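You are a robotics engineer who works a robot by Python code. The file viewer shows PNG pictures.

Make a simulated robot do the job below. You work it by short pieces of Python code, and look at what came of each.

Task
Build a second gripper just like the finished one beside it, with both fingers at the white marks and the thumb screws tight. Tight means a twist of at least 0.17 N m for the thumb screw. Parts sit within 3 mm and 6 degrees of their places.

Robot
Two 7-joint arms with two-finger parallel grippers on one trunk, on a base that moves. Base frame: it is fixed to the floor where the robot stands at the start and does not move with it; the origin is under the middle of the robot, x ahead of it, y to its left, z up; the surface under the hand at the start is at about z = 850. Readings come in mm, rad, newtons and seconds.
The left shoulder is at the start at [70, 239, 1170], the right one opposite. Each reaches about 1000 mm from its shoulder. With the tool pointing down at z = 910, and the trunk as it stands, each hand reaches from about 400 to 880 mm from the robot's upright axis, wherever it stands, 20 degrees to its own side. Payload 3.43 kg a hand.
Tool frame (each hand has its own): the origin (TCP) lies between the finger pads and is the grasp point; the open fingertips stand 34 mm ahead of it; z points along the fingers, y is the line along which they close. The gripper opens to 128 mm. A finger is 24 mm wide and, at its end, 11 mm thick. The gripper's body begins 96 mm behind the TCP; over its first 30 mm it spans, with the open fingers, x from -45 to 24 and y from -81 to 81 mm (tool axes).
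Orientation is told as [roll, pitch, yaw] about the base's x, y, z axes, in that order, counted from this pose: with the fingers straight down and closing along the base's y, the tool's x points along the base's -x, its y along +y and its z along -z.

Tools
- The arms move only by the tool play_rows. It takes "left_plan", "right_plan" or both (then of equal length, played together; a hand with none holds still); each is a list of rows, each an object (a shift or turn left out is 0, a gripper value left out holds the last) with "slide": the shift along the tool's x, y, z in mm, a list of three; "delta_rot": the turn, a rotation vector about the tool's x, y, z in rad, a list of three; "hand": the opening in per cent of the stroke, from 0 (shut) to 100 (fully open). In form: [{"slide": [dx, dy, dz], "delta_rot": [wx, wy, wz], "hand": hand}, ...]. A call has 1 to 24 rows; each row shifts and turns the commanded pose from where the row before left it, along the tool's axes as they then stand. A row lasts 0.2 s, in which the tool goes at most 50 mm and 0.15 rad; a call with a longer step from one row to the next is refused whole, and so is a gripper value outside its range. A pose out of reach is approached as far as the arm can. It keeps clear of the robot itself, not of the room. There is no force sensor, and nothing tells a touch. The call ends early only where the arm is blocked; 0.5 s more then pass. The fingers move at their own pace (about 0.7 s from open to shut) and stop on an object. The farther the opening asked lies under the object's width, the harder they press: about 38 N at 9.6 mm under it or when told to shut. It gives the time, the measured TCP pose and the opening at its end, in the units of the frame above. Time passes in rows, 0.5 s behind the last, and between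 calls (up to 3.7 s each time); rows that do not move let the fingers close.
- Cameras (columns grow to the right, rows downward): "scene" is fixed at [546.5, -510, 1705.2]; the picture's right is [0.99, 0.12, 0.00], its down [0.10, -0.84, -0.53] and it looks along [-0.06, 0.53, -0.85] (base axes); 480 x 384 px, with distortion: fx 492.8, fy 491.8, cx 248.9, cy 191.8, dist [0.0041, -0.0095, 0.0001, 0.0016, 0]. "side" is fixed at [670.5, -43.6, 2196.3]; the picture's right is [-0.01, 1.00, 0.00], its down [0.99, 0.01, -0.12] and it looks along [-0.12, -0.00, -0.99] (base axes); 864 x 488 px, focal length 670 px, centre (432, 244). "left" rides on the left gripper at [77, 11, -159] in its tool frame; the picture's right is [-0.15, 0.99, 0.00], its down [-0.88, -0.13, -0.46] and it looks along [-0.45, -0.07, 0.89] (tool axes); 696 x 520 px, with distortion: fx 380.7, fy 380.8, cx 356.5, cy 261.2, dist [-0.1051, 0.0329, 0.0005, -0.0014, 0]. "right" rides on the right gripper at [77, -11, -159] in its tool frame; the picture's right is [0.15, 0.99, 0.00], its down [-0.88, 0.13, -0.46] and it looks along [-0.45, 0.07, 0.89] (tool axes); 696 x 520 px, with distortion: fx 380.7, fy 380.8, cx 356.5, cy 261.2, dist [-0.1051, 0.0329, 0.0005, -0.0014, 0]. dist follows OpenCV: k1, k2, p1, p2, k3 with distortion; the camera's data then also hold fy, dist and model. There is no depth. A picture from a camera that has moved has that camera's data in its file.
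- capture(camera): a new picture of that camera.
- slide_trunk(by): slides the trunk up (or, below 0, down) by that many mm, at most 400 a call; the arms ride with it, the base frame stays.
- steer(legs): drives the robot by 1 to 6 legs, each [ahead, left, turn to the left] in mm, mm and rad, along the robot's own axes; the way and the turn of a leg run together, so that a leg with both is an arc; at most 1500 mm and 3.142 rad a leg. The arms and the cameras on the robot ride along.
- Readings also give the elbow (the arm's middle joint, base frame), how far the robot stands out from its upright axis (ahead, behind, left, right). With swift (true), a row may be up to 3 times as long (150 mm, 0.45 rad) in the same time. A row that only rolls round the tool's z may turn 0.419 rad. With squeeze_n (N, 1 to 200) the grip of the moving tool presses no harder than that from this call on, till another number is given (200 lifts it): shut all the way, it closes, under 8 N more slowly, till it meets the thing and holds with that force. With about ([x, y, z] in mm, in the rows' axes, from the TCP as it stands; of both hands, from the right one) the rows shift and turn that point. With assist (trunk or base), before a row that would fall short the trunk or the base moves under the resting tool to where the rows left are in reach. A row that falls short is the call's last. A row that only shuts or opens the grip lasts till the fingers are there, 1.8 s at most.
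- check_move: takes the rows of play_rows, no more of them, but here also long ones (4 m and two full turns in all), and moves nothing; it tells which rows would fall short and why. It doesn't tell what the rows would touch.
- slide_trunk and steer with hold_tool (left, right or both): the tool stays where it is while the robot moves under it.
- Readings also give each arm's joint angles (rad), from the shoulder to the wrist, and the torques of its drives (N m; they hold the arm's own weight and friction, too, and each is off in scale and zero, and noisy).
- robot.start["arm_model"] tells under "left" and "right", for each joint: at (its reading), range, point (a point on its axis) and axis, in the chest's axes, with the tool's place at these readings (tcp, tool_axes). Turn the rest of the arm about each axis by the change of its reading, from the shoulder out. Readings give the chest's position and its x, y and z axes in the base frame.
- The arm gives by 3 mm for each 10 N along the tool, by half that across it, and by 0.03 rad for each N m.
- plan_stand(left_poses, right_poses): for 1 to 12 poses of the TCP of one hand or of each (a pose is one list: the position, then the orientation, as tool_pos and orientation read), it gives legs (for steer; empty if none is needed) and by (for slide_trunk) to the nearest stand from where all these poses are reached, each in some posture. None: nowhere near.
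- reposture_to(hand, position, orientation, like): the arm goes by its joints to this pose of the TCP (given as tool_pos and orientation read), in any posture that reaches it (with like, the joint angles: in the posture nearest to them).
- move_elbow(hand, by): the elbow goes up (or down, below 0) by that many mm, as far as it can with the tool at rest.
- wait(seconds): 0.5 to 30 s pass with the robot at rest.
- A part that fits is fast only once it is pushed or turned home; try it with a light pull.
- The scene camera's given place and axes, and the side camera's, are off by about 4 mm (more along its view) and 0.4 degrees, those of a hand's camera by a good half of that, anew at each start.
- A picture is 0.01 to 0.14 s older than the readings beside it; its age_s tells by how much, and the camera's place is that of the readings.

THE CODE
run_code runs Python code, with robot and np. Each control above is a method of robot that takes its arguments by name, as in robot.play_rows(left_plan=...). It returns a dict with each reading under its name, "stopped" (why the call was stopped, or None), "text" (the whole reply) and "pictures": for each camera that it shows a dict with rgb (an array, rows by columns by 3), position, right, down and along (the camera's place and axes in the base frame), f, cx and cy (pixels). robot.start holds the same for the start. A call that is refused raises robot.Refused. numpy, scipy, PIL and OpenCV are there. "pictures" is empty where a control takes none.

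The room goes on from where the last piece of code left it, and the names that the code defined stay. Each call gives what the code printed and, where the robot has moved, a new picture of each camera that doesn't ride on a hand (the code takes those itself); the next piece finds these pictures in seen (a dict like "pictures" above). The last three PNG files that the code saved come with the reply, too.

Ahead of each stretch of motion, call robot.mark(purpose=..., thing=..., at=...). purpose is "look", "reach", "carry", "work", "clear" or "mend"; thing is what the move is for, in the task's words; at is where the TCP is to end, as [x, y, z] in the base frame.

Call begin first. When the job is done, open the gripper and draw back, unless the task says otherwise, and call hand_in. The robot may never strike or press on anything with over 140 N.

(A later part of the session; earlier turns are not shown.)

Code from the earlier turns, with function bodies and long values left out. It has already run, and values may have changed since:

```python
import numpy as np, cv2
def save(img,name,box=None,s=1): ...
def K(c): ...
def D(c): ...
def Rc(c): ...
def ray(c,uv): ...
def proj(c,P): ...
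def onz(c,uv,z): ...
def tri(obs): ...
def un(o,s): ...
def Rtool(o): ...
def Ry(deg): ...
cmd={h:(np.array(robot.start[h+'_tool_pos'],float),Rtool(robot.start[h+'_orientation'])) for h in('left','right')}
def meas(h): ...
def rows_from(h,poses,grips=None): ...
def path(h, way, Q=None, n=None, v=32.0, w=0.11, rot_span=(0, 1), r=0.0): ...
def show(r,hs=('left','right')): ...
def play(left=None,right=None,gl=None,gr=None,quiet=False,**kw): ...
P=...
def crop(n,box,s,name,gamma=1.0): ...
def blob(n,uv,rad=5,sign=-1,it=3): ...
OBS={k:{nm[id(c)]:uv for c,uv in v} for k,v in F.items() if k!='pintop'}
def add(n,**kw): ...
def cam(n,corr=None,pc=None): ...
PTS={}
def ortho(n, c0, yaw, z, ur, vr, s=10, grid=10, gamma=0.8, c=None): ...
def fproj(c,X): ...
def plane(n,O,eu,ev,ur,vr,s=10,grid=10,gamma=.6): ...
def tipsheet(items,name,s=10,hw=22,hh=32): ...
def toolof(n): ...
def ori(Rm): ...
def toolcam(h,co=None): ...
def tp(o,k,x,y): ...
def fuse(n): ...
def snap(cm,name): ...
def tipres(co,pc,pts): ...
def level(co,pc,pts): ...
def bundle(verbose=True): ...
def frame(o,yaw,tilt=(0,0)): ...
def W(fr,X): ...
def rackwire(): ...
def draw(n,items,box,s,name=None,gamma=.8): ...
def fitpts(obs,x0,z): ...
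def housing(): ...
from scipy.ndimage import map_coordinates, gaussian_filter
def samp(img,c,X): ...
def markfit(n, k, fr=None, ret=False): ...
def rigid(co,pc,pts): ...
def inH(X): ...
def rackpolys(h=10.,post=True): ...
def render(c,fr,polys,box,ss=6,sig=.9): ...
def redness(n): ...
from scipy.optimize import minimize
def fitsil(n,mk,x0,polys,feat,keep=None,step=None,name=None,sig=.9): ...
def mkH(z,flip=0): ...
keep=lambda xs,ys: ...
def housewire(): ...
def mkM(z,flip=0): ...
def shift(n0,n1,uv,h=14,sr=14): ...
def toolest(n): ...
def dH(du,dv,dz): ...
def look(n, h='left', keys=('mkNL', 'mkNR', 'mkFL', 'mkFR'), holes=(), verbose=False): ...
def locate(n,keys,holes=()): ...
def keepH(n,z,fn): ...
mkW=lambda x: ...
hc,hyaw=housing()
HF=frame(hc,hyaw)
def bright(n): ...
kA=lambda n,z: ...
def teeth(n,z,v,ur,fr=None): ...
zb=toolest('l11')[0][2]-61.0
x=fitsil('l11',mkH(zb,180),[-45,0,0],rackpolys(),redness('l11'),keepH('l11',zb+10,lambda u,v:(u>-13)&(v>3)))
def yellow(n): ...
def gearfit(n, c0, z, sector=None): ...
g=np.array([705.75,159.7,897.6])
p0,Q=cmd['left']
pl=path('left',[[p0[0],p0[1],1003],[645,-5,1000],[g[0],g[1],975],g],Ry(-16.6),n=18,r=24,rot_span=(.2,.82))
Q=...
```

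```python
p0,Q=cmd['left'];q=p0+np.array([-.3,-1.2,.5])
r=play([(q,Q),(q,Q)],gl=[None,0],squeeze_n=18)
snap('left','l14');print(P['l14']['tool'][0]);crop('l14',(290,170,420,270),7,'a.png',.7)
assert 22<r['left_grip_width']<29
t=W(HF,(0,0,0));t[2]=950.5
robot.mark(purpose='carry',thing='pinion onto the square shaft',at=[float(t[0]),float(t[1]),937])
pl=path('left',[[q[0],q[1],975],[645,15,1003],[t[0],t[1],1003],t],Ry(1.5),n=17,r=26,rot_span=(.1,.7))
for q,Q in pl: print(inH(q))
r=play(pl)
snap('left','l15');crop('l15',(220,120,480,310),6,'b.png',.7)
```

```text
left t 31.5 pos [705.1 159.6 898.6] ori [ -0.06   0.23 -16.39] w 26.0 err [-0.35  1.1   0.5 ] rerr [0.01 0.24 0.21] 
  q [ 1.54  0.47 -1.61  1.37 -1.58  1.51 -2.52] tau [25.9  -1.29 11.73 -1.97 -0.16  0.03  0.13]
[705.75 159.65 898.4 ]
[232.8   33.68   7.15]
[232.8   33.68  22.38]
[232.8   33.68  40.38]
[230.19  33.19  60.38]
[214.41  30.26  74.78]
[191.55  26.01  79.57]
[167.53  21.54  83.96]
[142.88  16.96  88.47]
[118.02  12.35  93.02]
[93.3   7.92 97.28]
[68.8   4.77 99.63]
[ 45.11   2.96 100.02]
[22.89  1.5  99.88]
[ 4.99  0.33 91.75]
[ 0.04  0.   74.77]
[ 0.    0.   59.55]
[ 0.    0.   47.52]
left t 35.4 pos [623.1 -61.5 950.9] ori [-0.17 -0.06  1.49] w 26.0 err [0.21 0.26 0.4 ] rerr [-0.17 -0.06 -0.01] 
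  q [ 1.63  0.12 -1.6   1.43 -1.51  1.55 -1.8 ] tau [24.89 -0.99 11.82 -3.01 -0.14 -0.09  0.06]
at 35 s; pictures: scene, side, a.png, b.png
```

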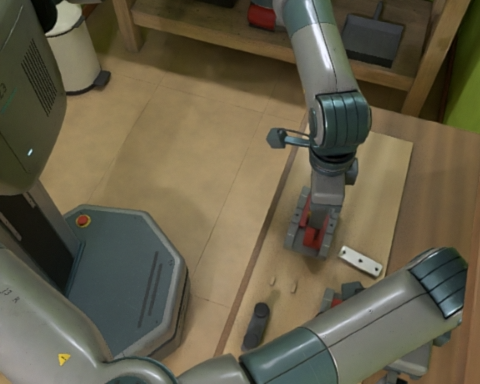

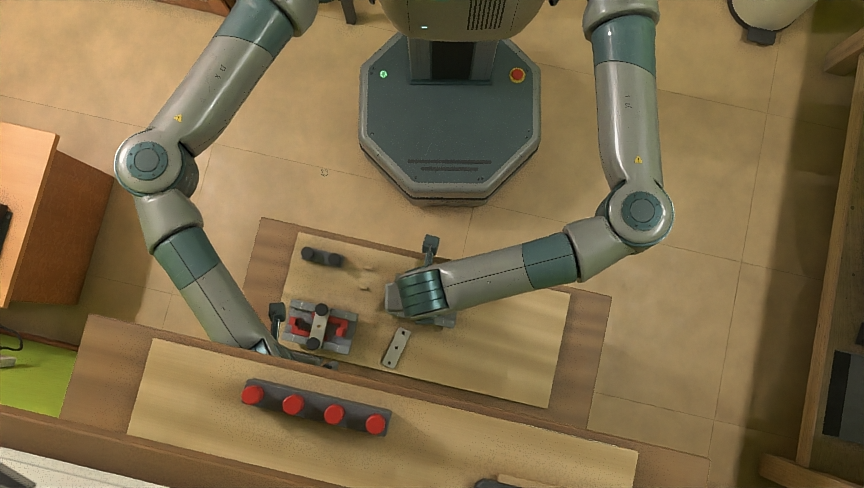

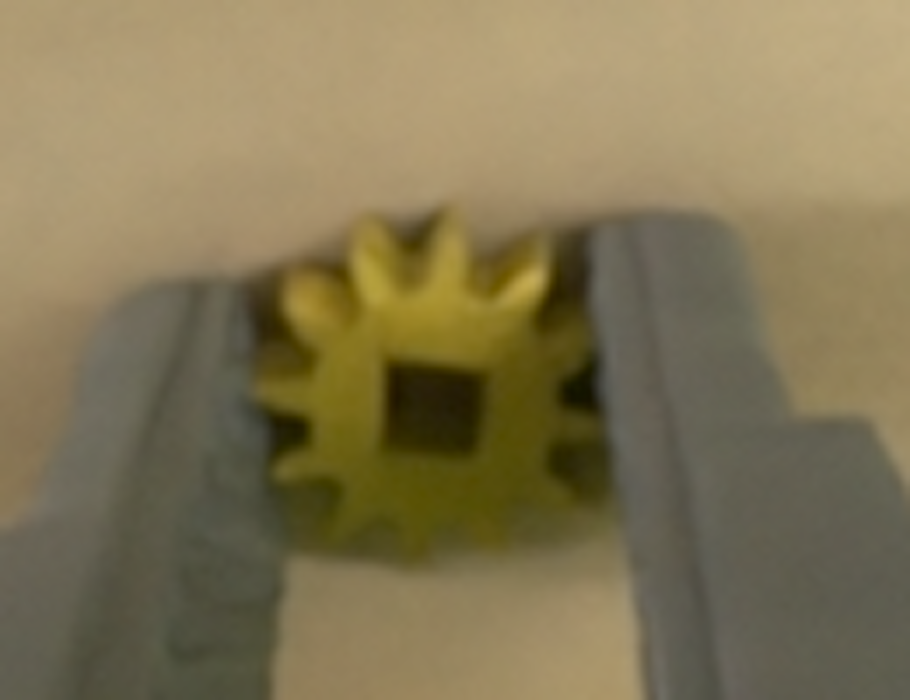

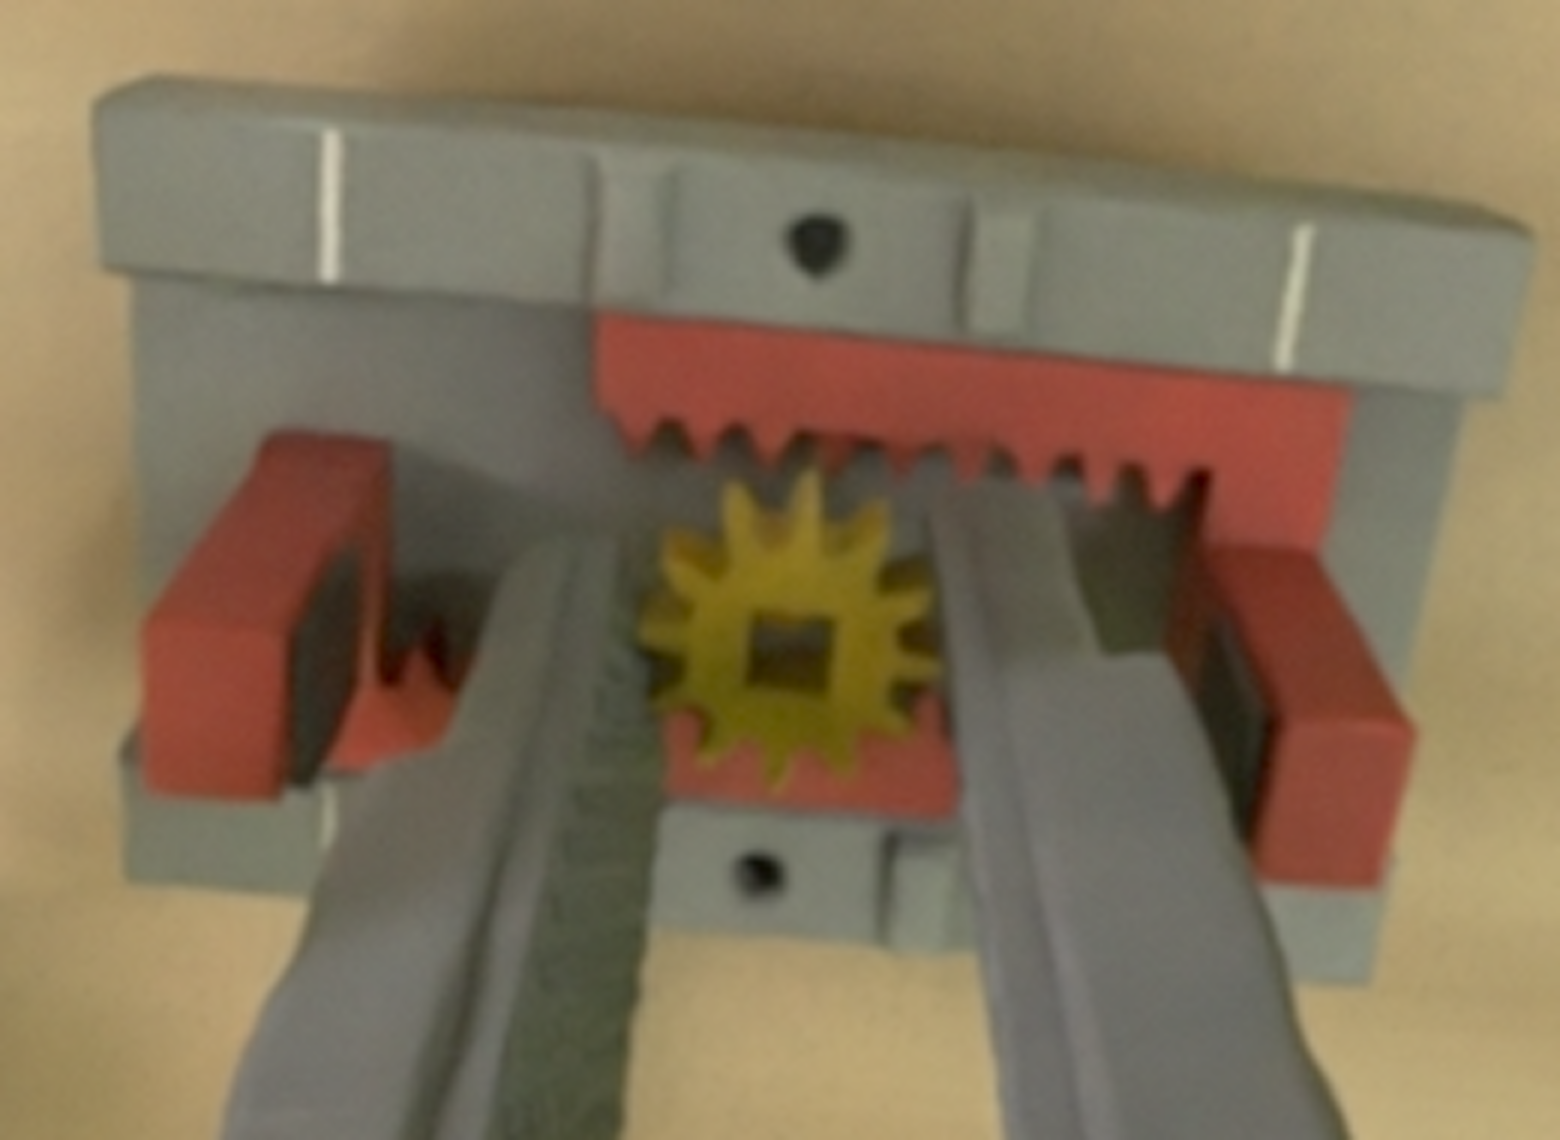

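```python
locate('l15',('mkNL','mkNR'),('holeN','holeF'))
for n in('l13','l14'): print(n,P[n]['tool'][0][2],P[n]['cmd'][0][2])
J=un((220,120),6)
zt=toolest('l15')[0][2]-29.5;print(zt)
cn=[J(752,612),J(836,618),J(830,695),J(744,686)]
X=np.array([inH(onz(cam('l15'),uv,zt)) for uv in cn]);print(X,X.mean(0))
def gearpolys(h=10.):
    ps=[[(9.6*np.cos(a),9.6*np.sin(a)) for a in np.radians(np.arange(0,360,15))]]
    for k in range(12):
        a=np.radians(30*k);M=np.array([[np.cos(a),-np.sin(a)],[np.sin(a),np.cos(a)]])
        ps.append([M@np.array(q) for q in[(9,1.25),(11.8,1.0),(13.9,.35),(13.9,-.35),(11.8,-1.0),(9,-1.25)]])
    return [np.array([(u,v,z) for u,v in p for z in(0,-h)]) for p in ps]
def gearwire():
    o=[]
    for k in range(13):
        a=np.radians(30*k);M=np.array([[np.cos(a),-np.sin(a)],[np.sin(a),np.cos(a)]])
        o+=[(*(M@np.array(q)),0) for q in[(9.5,-1.25),(11.8,-1.0),(13.9,-.35),(13.9,.35),(11.8,1.0),(9.5,1.25)]]
    return [o,[(3.6,3.6,0),(3.6,-3.6,0),(-3.6,-3.6,0),(-3.6,3.6,0),(3.6,3.6,0)]]
def gb(n):
    a=P[n]['rgb'].astype(float);return (a[...,1]-a[...,2])/(a[...,1]+a[...,2]+10)*100
x=fitsil('l15',mkH(zt),[X.mean(0)[0],X.mean(0)[1],-1],gearpolys(),gb('l15'),keepH('l15',zt,lambda u,v:np.hypot(u,v)>7),step=[.5,.5,2])
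draw('l15',[(mkH(zt)(x),gearwire(),(0,255,255)),(HF,housewire(),(255,255,0))],(300,150,405,280),9,'a.png',.7);
teeth('l15',902.2,-13,(-19,38));
```

```text
l15 pc [ 0.33 -0.77 -0.18 -0.06  0.02 -0.13] res [ 0.13 -0.09  0.08  0.02  0.23  0.   -0.46 -0.01] tool [622.87 -60.75 950.8 ] inH [ 0.99 -0.23 47.82] [-0.08  0.03  1.42]
l13 896.5641339870492 897.600000037
l14 898.3964183133685 898.100000037
921.2995224521828
[[-3.03 -3.89 18.32]
 [ 4.46 -4.03 18.32]
 [ 4.65  3.43 18.32]
 [-3.16  3.29 18.32]] [ 0.73 -0.3  18.32]
l15 fit [ 0.72 -0.13 -1.88] rms 6.735929667230254
l15 teeth [-15.36  -8.92  -2.71   3.17   9.99  16.34  22.59  28.96  35.15] gap offset [0.34 0.5  0.44 0.03 0.56 0.63 0.6  0.69 0.6 ] mean 0.56
at 35 s; pictures: a.png
```

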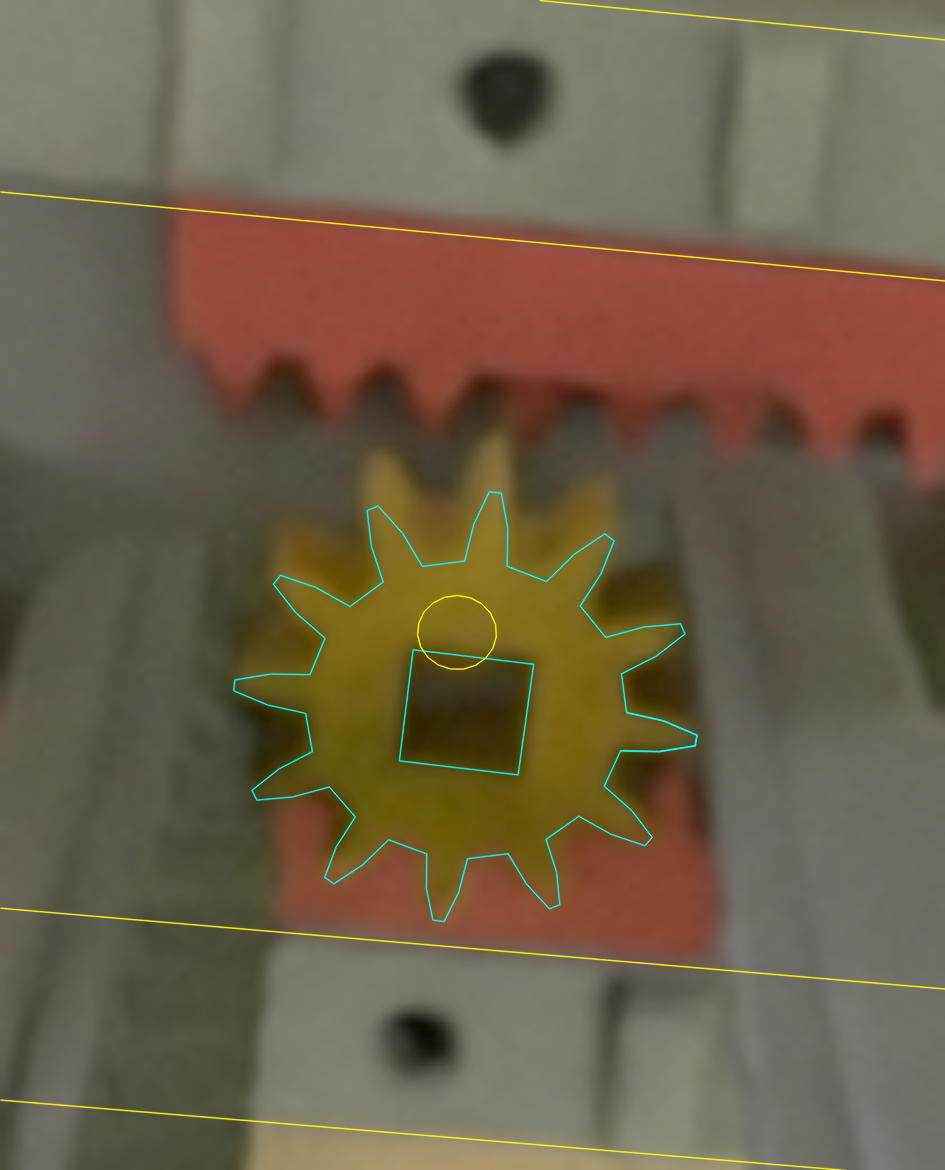

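```python
p0,Q=cmd['left'];Q=Ry(2.0)
pl=[(p0+dH(-.7,.2,-1.2),Q),(p0+dH(-.7,.2,-4),Q),(p0+dH(-.7,.2,-7),Q)]
r=play(pl)
look('l16',keys=('mkNL','mkNR'),holes=('holeN','holeF'))
zt=toolest('l16')[0][2]-29.5;print(zt)
x=fitsil('l16',mkH(zt),[0,0,-1],gearpolys(),gb('l16'),keepH('l16',zt,lambda u,v:np.hypot(u,v)>7),step=[.5,.5,2])
a=draw('l16',[(mkH(zt)(x),gearwire(),(0,255,255))],(305,160,400,280),8,None,.7);b=draw('l16',[],(305,160,400,280),8,None,.7);save(np.hstack([a,b]),'a.png')
print(shift('l15','l16',(352,229),12,5))
```

```text
left t 36.3 pos [622.  -62.6 946.9] ori [ 0.   -0.11  2.18] w 26.0 err [-0.94 -0.11  3.4 ] rerr [ 0.   -0.11  0.18] 
  q [ 1.63  0.12 -1.61  1.43 -1.52  1.55 -1.79] tau [22.04 -0.89 10.23 -1.72  0.12 -0.34  0.1 ]
l16 pc [-0.57 -0.34  0.57 -0.03  0.09 -0.09] res [ 0.13 -0.01 -0.    0.08  0.16  0.06 -0.39 -0.18] tool [622.13 -62.25 946.15] inH [-0.64 -0.64 43.18] [-0.04 -0.05  2.  ]
916.6518267761581
l16 fit [-0.81 -0.43 -1.65] rms 8.577780830629168
[ 0.09 -0.01]
at 36 s; pictures: scene, side, a.png
```

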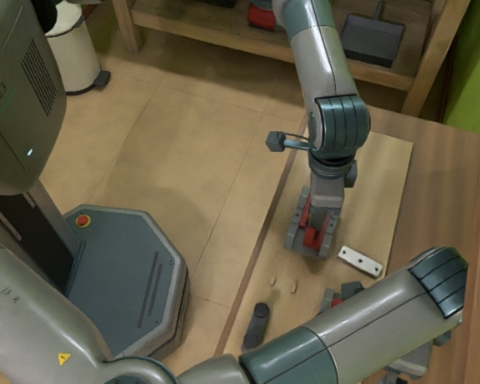

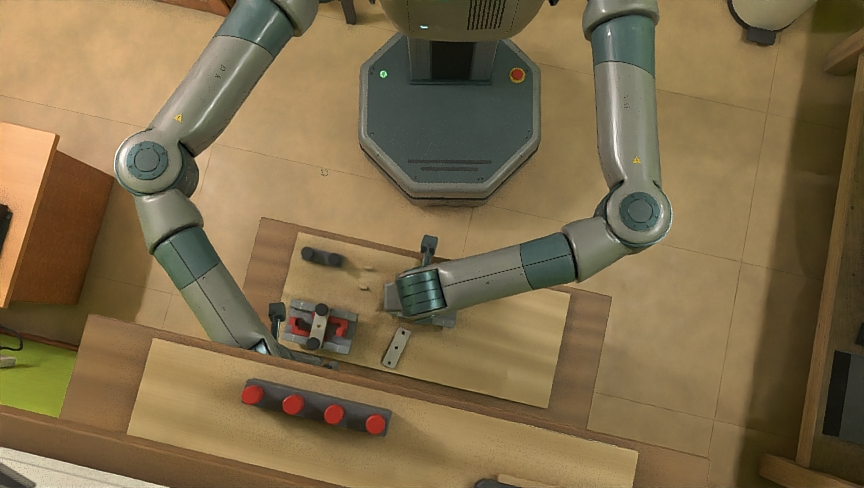

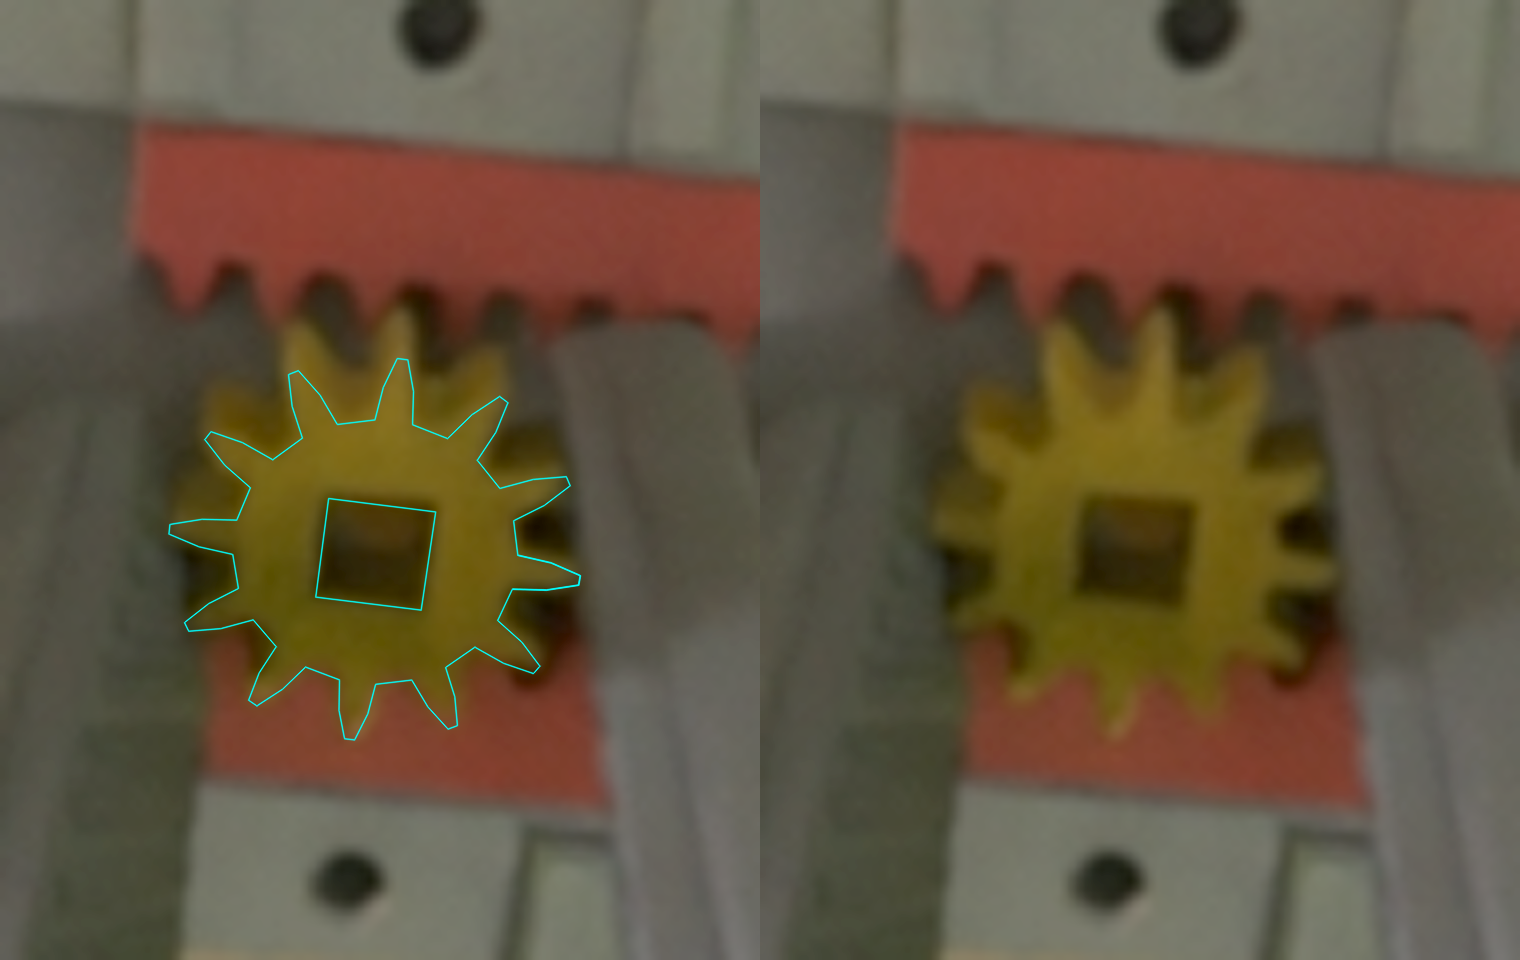

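```python
p0,Q=cmd['left']
pl=[(p0+dH(.8,.3,2.5),Q),(p0+dH(.8,.3,2.5),Q),(p0+dH(.8,.3,1),Q),(p0+dH(.8,.3,-.5),Q)]
r=play(pl)
def gearlook(n):
    look(n,keys=('mkNL','mkNR'),holes=('holeN','holeF'))
    zt=toolest(n)[0][2]-29.5;print('gear top',zt,'cmd inH',inH(cmd['left'][0]))
    x=fitsil(n,mkH(zt),[0,0,-1],gearpolys(),gb(n),keepH(n,zt,lambda u,v:np.hypot(u,v)>7),step=[.5,.5,2])
    a=draw(n,[(mkH(zt)(x),gearwire(),(0,255,255))],(305,160,400,280),8,None,.7);b=draw(n,[],(305,160,400,280),8,None,.7);save(np.hstack([a,b]),'a.png')
    print('slip',shift('l15',n,(352,229),12,5))
gearlook('l17')
```

```text
left t 37.3 pos [623.9 -60.8 943.4] ori [-0.11  0.    1.95] w 26.0 err [0.5  0.97 0.4 ] rerr [-0.11 -0.   -0.05] 
  q [ 1.62  0.12 -1.61  1.43 -1.52  1.54 -1.8 ] tau [24.34 -0.53 11.31 -2.62 -0.16 -0.02  0.02]
l17 pc [-0.3  -0.34 -0.05 -0.06  0.04 -0.03] res [-0.24 -0.08  0.04  0.13  0.15  0.16  0.02 -0.28] tool [623.17 -61.62 943.79] inH [ 0.2   0.24 40.81] [-0.14  0.04  1.91]
gear top 914.2911544710171 cmd inH [ 0.1   0.5  40.02]
l17 fit [ 0.06  0.35 -2.39] rms 9.241815335443615
slip [0.06 0.03]
at 37 s; pictures: scene, side, a.png
```

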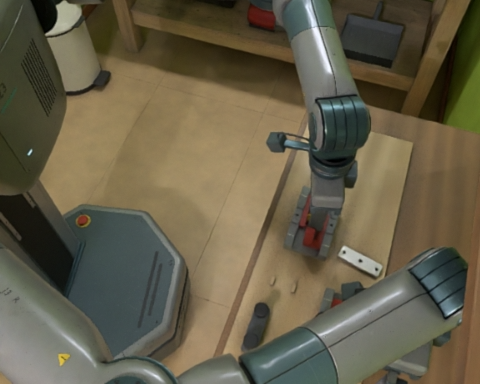

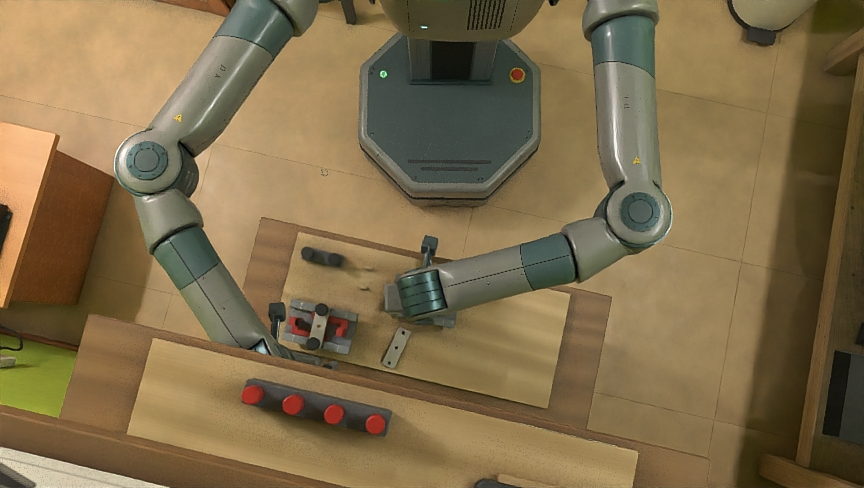

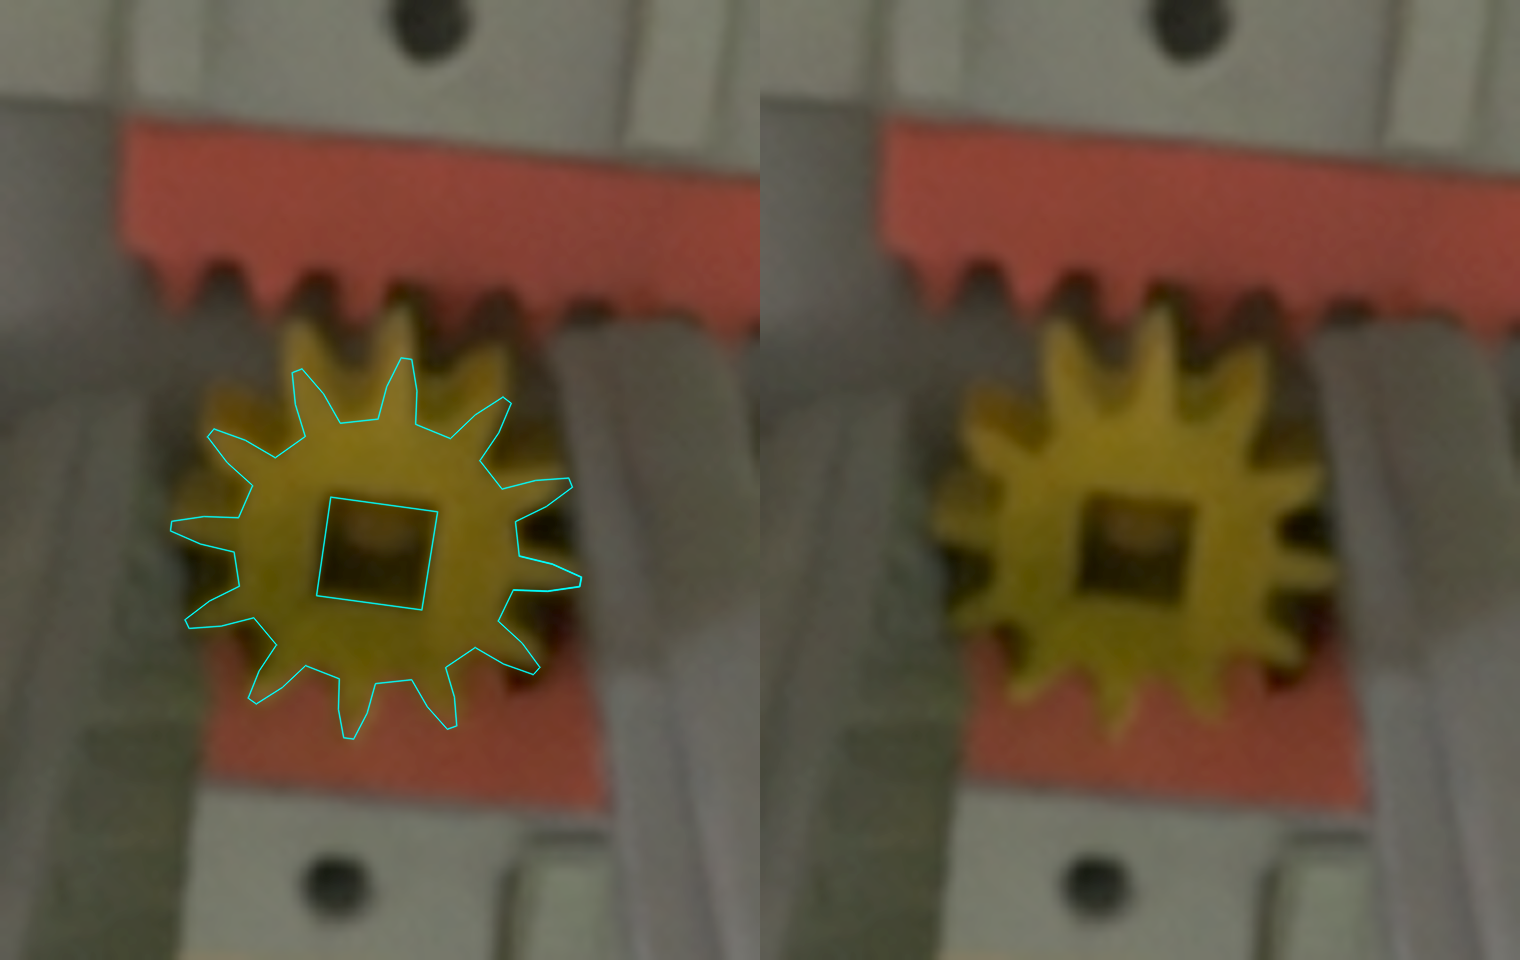

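```python
p0,Q=cmd['left'];Q=Ry(2.5)
pl=[(p0+dH(-.05,-.3,-1.5),Q),(p0+dH(-.05,-.3,-3.2),Q),(p0+dH(-.05,-.3,-4.8),Q),(p0+dH(-.05,-.3,-6.2),Q)]
r=play(pl);gearlook('l18')
```

```text
left t 38.1 pos [622.2 -62.8 940.8] ori [-0.11 -0.11  2.58] w 26.0 err [-0.9  -1.05  4.  ] rerr [-0.11 -0.12  0.08] 
  q [ 1.62  0.12 -1.61  1.43 -1.52  1.54 -1.78] tau [22.16 -1.37 10.29 -2.07  0.1  -0.2  -0.08]
l18 pc [-0.22 -0.28  0.91 -0.04  0.06 -0.11] res [ 0.04 -0.13 -0.1   0.26  0.16  0.1  -0.15 -0.29] tool [622.6  -61.6  940.13] inH [ 0.09 -0.32 37.15] [-0.09 -0.05  2.5 ]
gear top 910.6260507040258 cmd inH [ 0.05  0.2  33.82]
l18 fit [-0.16 -0.18 -0.75] rms 10.084855226202672
slip [ 0.12 -0.15]
at 38 s; pictures: scene, side, a.png
```

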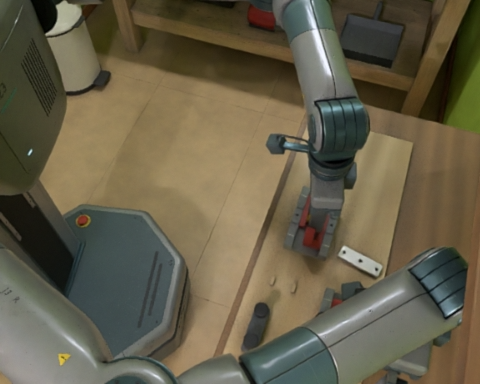

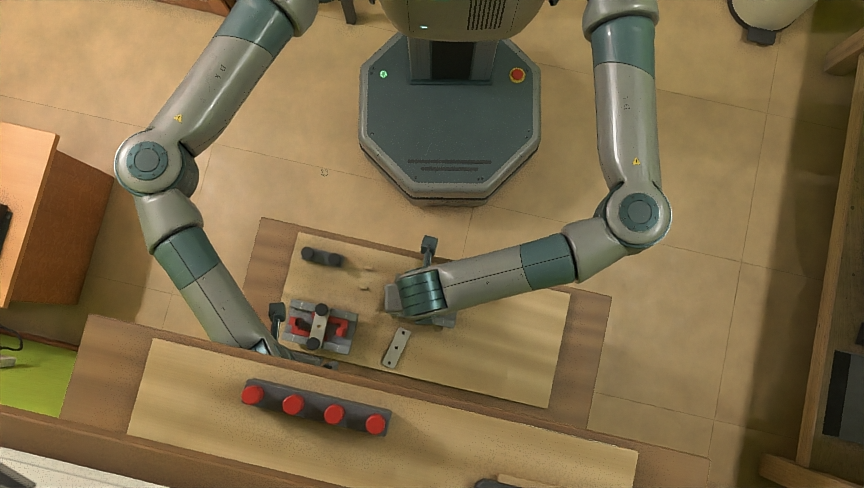

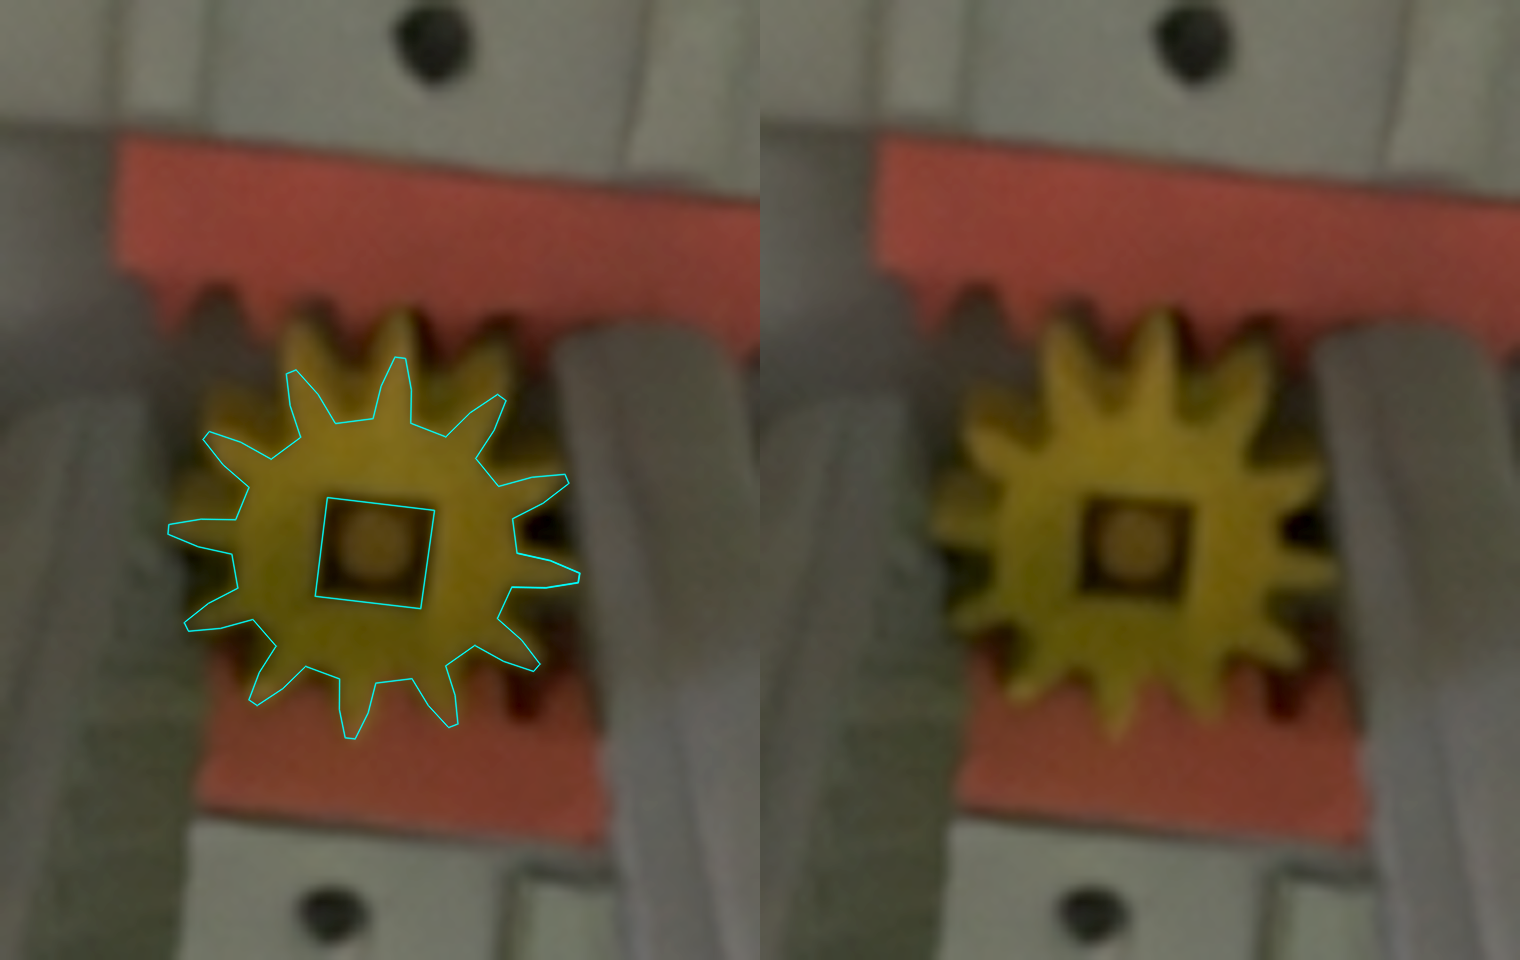

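```python
p0,Q=cmd['left']
pl=[(p0+dH(.05,.6,3.3),Ry(2.9)),(p0+dH(.05,.6,2.6),Ry(3.3)),(p0+dH(.05,.6,1.8),Ry(3.3)),(p0+dH(.05,.6,1.0),Ry(2.9)),(p0+dH(.05,.6,.3),Ry(2.6))]
r=play(pl);gearlook('l19')
```

```text
left t 39.3 pos [622.4 -62.6 940.8] ori [ 0.06 -0.06  3.15] w 26.0 err [-1.3  -0.77  3.7 ] rerr [ 0.06 -0.05  0.55] 
  q [ 1.62  0.12 -1.61  1.43 -1.52  1.54 -1.78] tau [20.83 -1.46  9.75 -2.21  0.06 -0.13 -0.09]
l19 pc [-0.14 -0.24  1.51 -0.04  0.03 -0.04] res [ 0.06  0.28 -0.12  0.17  0.22 -0.08 -0.2  -0.43] tool [623.01 -61.66 939.58] inH [ 0.12  0.1  36.6 ] [0.05 0.05 3.05]
gear top 910.0788090980273 cmd inH [ 0.1   0.8  34.12]
l19 fit [-0.06  0.35 -0.31] rms 10.379858423861323
slip [ 0.07 -0.23]
at 39 s; pictures: scene, side, a.png
```

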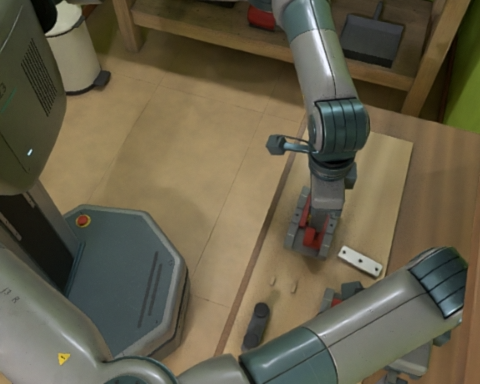

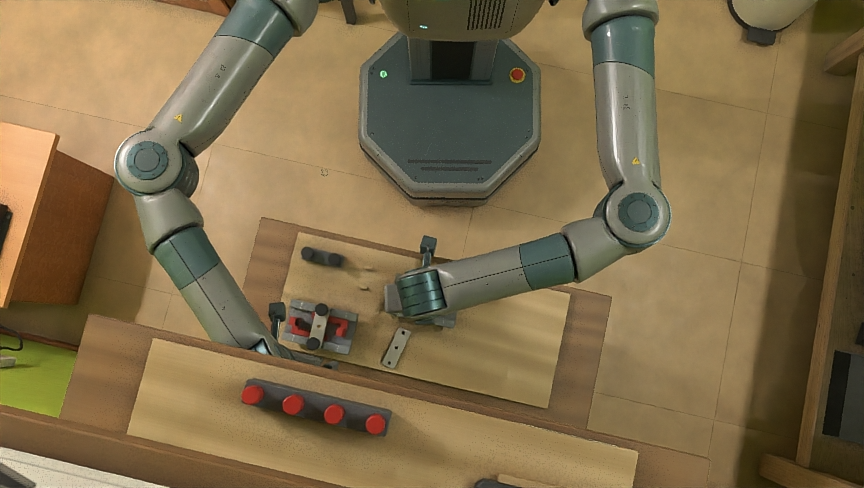

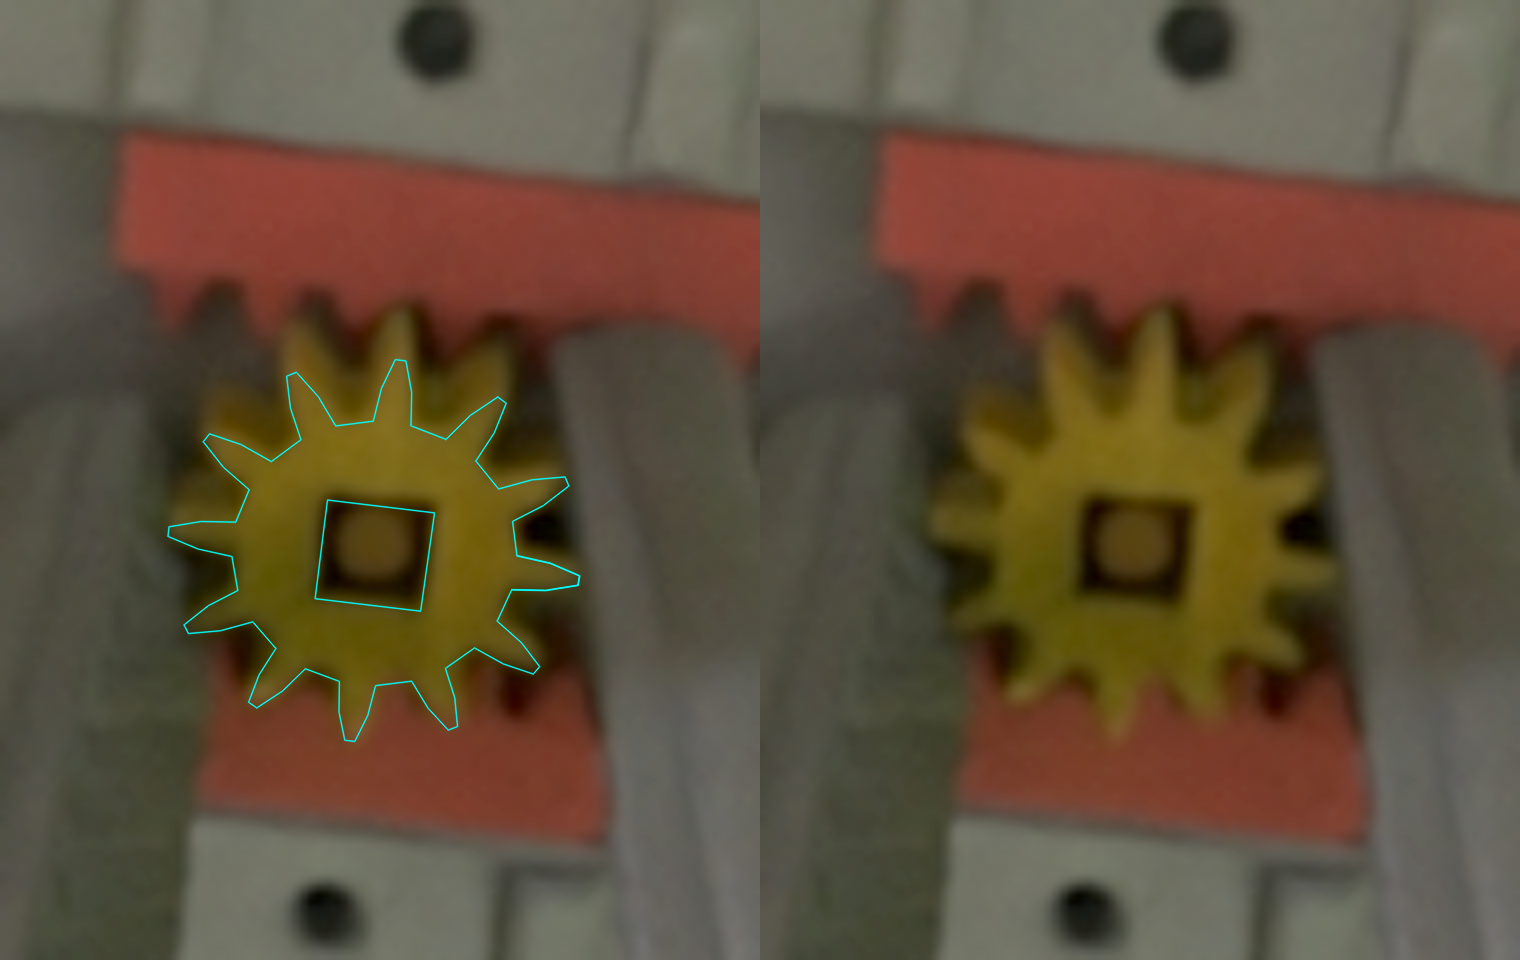

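```python
def markcorr(n0,n1,k): 
    uv=OBS[k][n0];return np.array(uv)+shift(n0,n1,uv,16,16)
for n in('l15','l16','l17','l18','l19'):
    a=np.array(OBS['mkNL'][n]);b=np.array(OBS['mkNR'][n]);print(n,np.linalg.norm(a-b),toolest(n)[0][2],P[n]['tool'][0][2])
def shaftpolys(x):
    a,hs,rp,hp=x
    sq=np.array([(u*a/2,v*a/2,z) for u in(-1,1) for v in(-1,1) for z in(0,hs)])
    pn=np.array([(rp*np.cos(t),rp*np.sin(t),z) for t in np.linspace(0,6.283,20) for z in(hs,hp)])
    return [sq,pn]
def rb(n):
    a=P[n]['rgb'].astype(float);return (a[...,1]-a[...,2])/(a[...,1]+a[...,2]+10)*100
data=[]
for n in('l6','l7','l8','l9','l10','l11','l12'):
    c=cam(n);uv=fproj(c,W(HF,(0,0,-3)))[0];box=(int(uv[0])-17,max(0,int(uv[1])-17),int(uv[0])+18,int(uv[1])+18)
    m=(render(c,mkH(892.2)([0,0,0]),shaftpolys([7,8.5,2.8,15.6]),box,sig=1.6)>.03)
    data.append((n,c,box,m,rb(n)[box[1]:box[3],box[0]:box[2]]))
def cost(x,dd):
    t=0
    for n,c,box,m,I in dd:
        r_=render(c,mkH(892.2)(x[:3]),shaftpolys(x[3:]),box,ss=10,sig=.9)[m];A=np.c_[r_,np.ones_like(r_)]
        t+=np.mean((A@np.linalg.lstsq(A,I[m],rcond=None)[0]-I[m])**2)/np.var(I[m])
    return t
x0=np.array([0,0,0,6.8,8.5,2.8,15.6])
s=minimize(cost,x0,args=(data,),method='Nelder-Mead',options=dict(initial_simplex=np.vstack([x0,x0+np.diag([.4,.4,4,.5,1,.3,1])]),xatol=.02,fatol=1e-4,maxfev=600));print(s.x,s.fun);xs=s.x
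for d_ in data:
    s2=minimize(lambda y:cost(np.r_[y,xs[3:]],[d_]),xs[:3],method='Nelder-Mead',options=dict(initial_simplex=np.vstack([xs[:3],xs[:3]+np.diag([.4,.4,4])]),xatol=.02,fatol=1e-4));print(d_[0],s2.x,s2.fun)
save(np.vstack([np.hstack([ortho(n,hc,hyaw,900.7,(-10,10),(-10,10),20,0,.7) for n in ns]) for ns in(('l6','l7','l8','l9'),('l10','l11','l12','l5'))]),'b.png')
```

```text
l15 161.24978264574753 950.7995224521828 951.0825084079806
l16 164.4162128276525 946.1518267761581 946.8608404545524
l17 166.03875192446998 943.7911544710171 943.9781768807451
l18 169.02362607879593 940.1260507040258 941.1155989715592
l19 169.56970550058887 939.5788090980273 941.0907957277444
[ 0.08  0.28 -1.93  5.74  9.8   3.13 14.11] 0.8889607595992347
l6 [-0.01  0.25  2.57] 0.0884095239159001
l7 [-0.01  0.15  3.56] 0.07244835924611213
l8 [0.17 0.2  5.56] 0.07429471956556769
l9 [-0.3   0.27 -0.22] 0.12355364666701928
l10 [  0.33   0.55 -17.3 ] 0.1149511624150768
l11 [  0.31   0.45 -17.66] 0.12337706409305307
l12 [  0.54   0.76 -33.87] 0.12200854702320885
at 39 s; pictures: b.png
```

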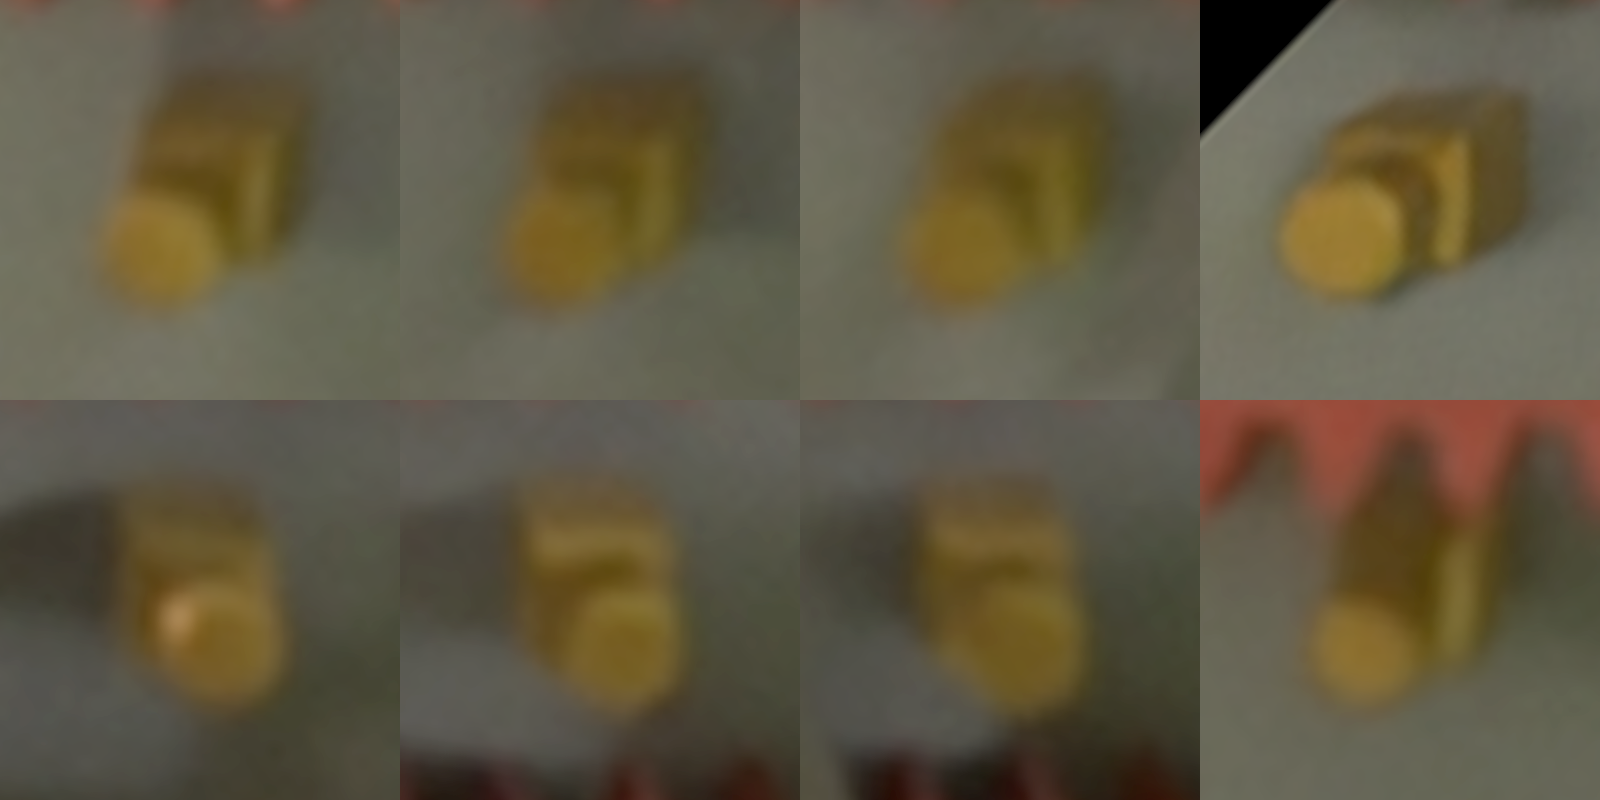

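```python
def H(u,v,z): return W(HF,(u,v,z))
pl=[(H(.1,.55,37.8),Ry(2.4)),(H(.1,.55,38),Ry(.3)),(H(.1,.55,37.2),Ry(.3)),(H(.1,.55,36),Ry(.3)),(H(.1,.55,35),Ry(.3)),(H(.1,.55,34.2),Ry(.3))]
r=play(pl);gearlook('l20');teeth('l20',902.2,-13.5,(-19,38));
```

```text
left t 40.6 pos [622.7 -60.  939.9] ori [0.06 0.   0.23] w 26.0 err [-0.75  1.78  2.72] rerr [ 0.06  0.   -0.07] 
  q [ 1.62  0.12 -1.61  1.43 -1.52  1.54 -1.83] tau [22.32 -0.22  9.78 -1.95 -0.15  0.19  0.  ]
l20 pc [-1.21 -0.71 -0.04 -0.07  0.14 -0.1 ] res [ 0.03 -0.07  0.09  0.15  0.07 -0.02 -0.35 -0.14] tool [622.86 -61.01 940.02] inH [ 0.73 -0.19 37.05] [-0.    0.07  0.14]
gear top 910.5219113543408 cmd inH [ 0.1   0.55 34.2 ]
l20 fit [ 0.25 -0.23 -1.52] rms 9.981011764745324
slip [ 0.18 -0.2 ]
l20 teeth [-14.89  -8.72  -2.62   2.35  10.32  23.41  29.3   35.64] gap offset [ 0.82  0.71  0.52 -0.79  0.9   1.42  1.03  1.08] mean 0.86
at 41 s; pictures: scene, side, a.png
```

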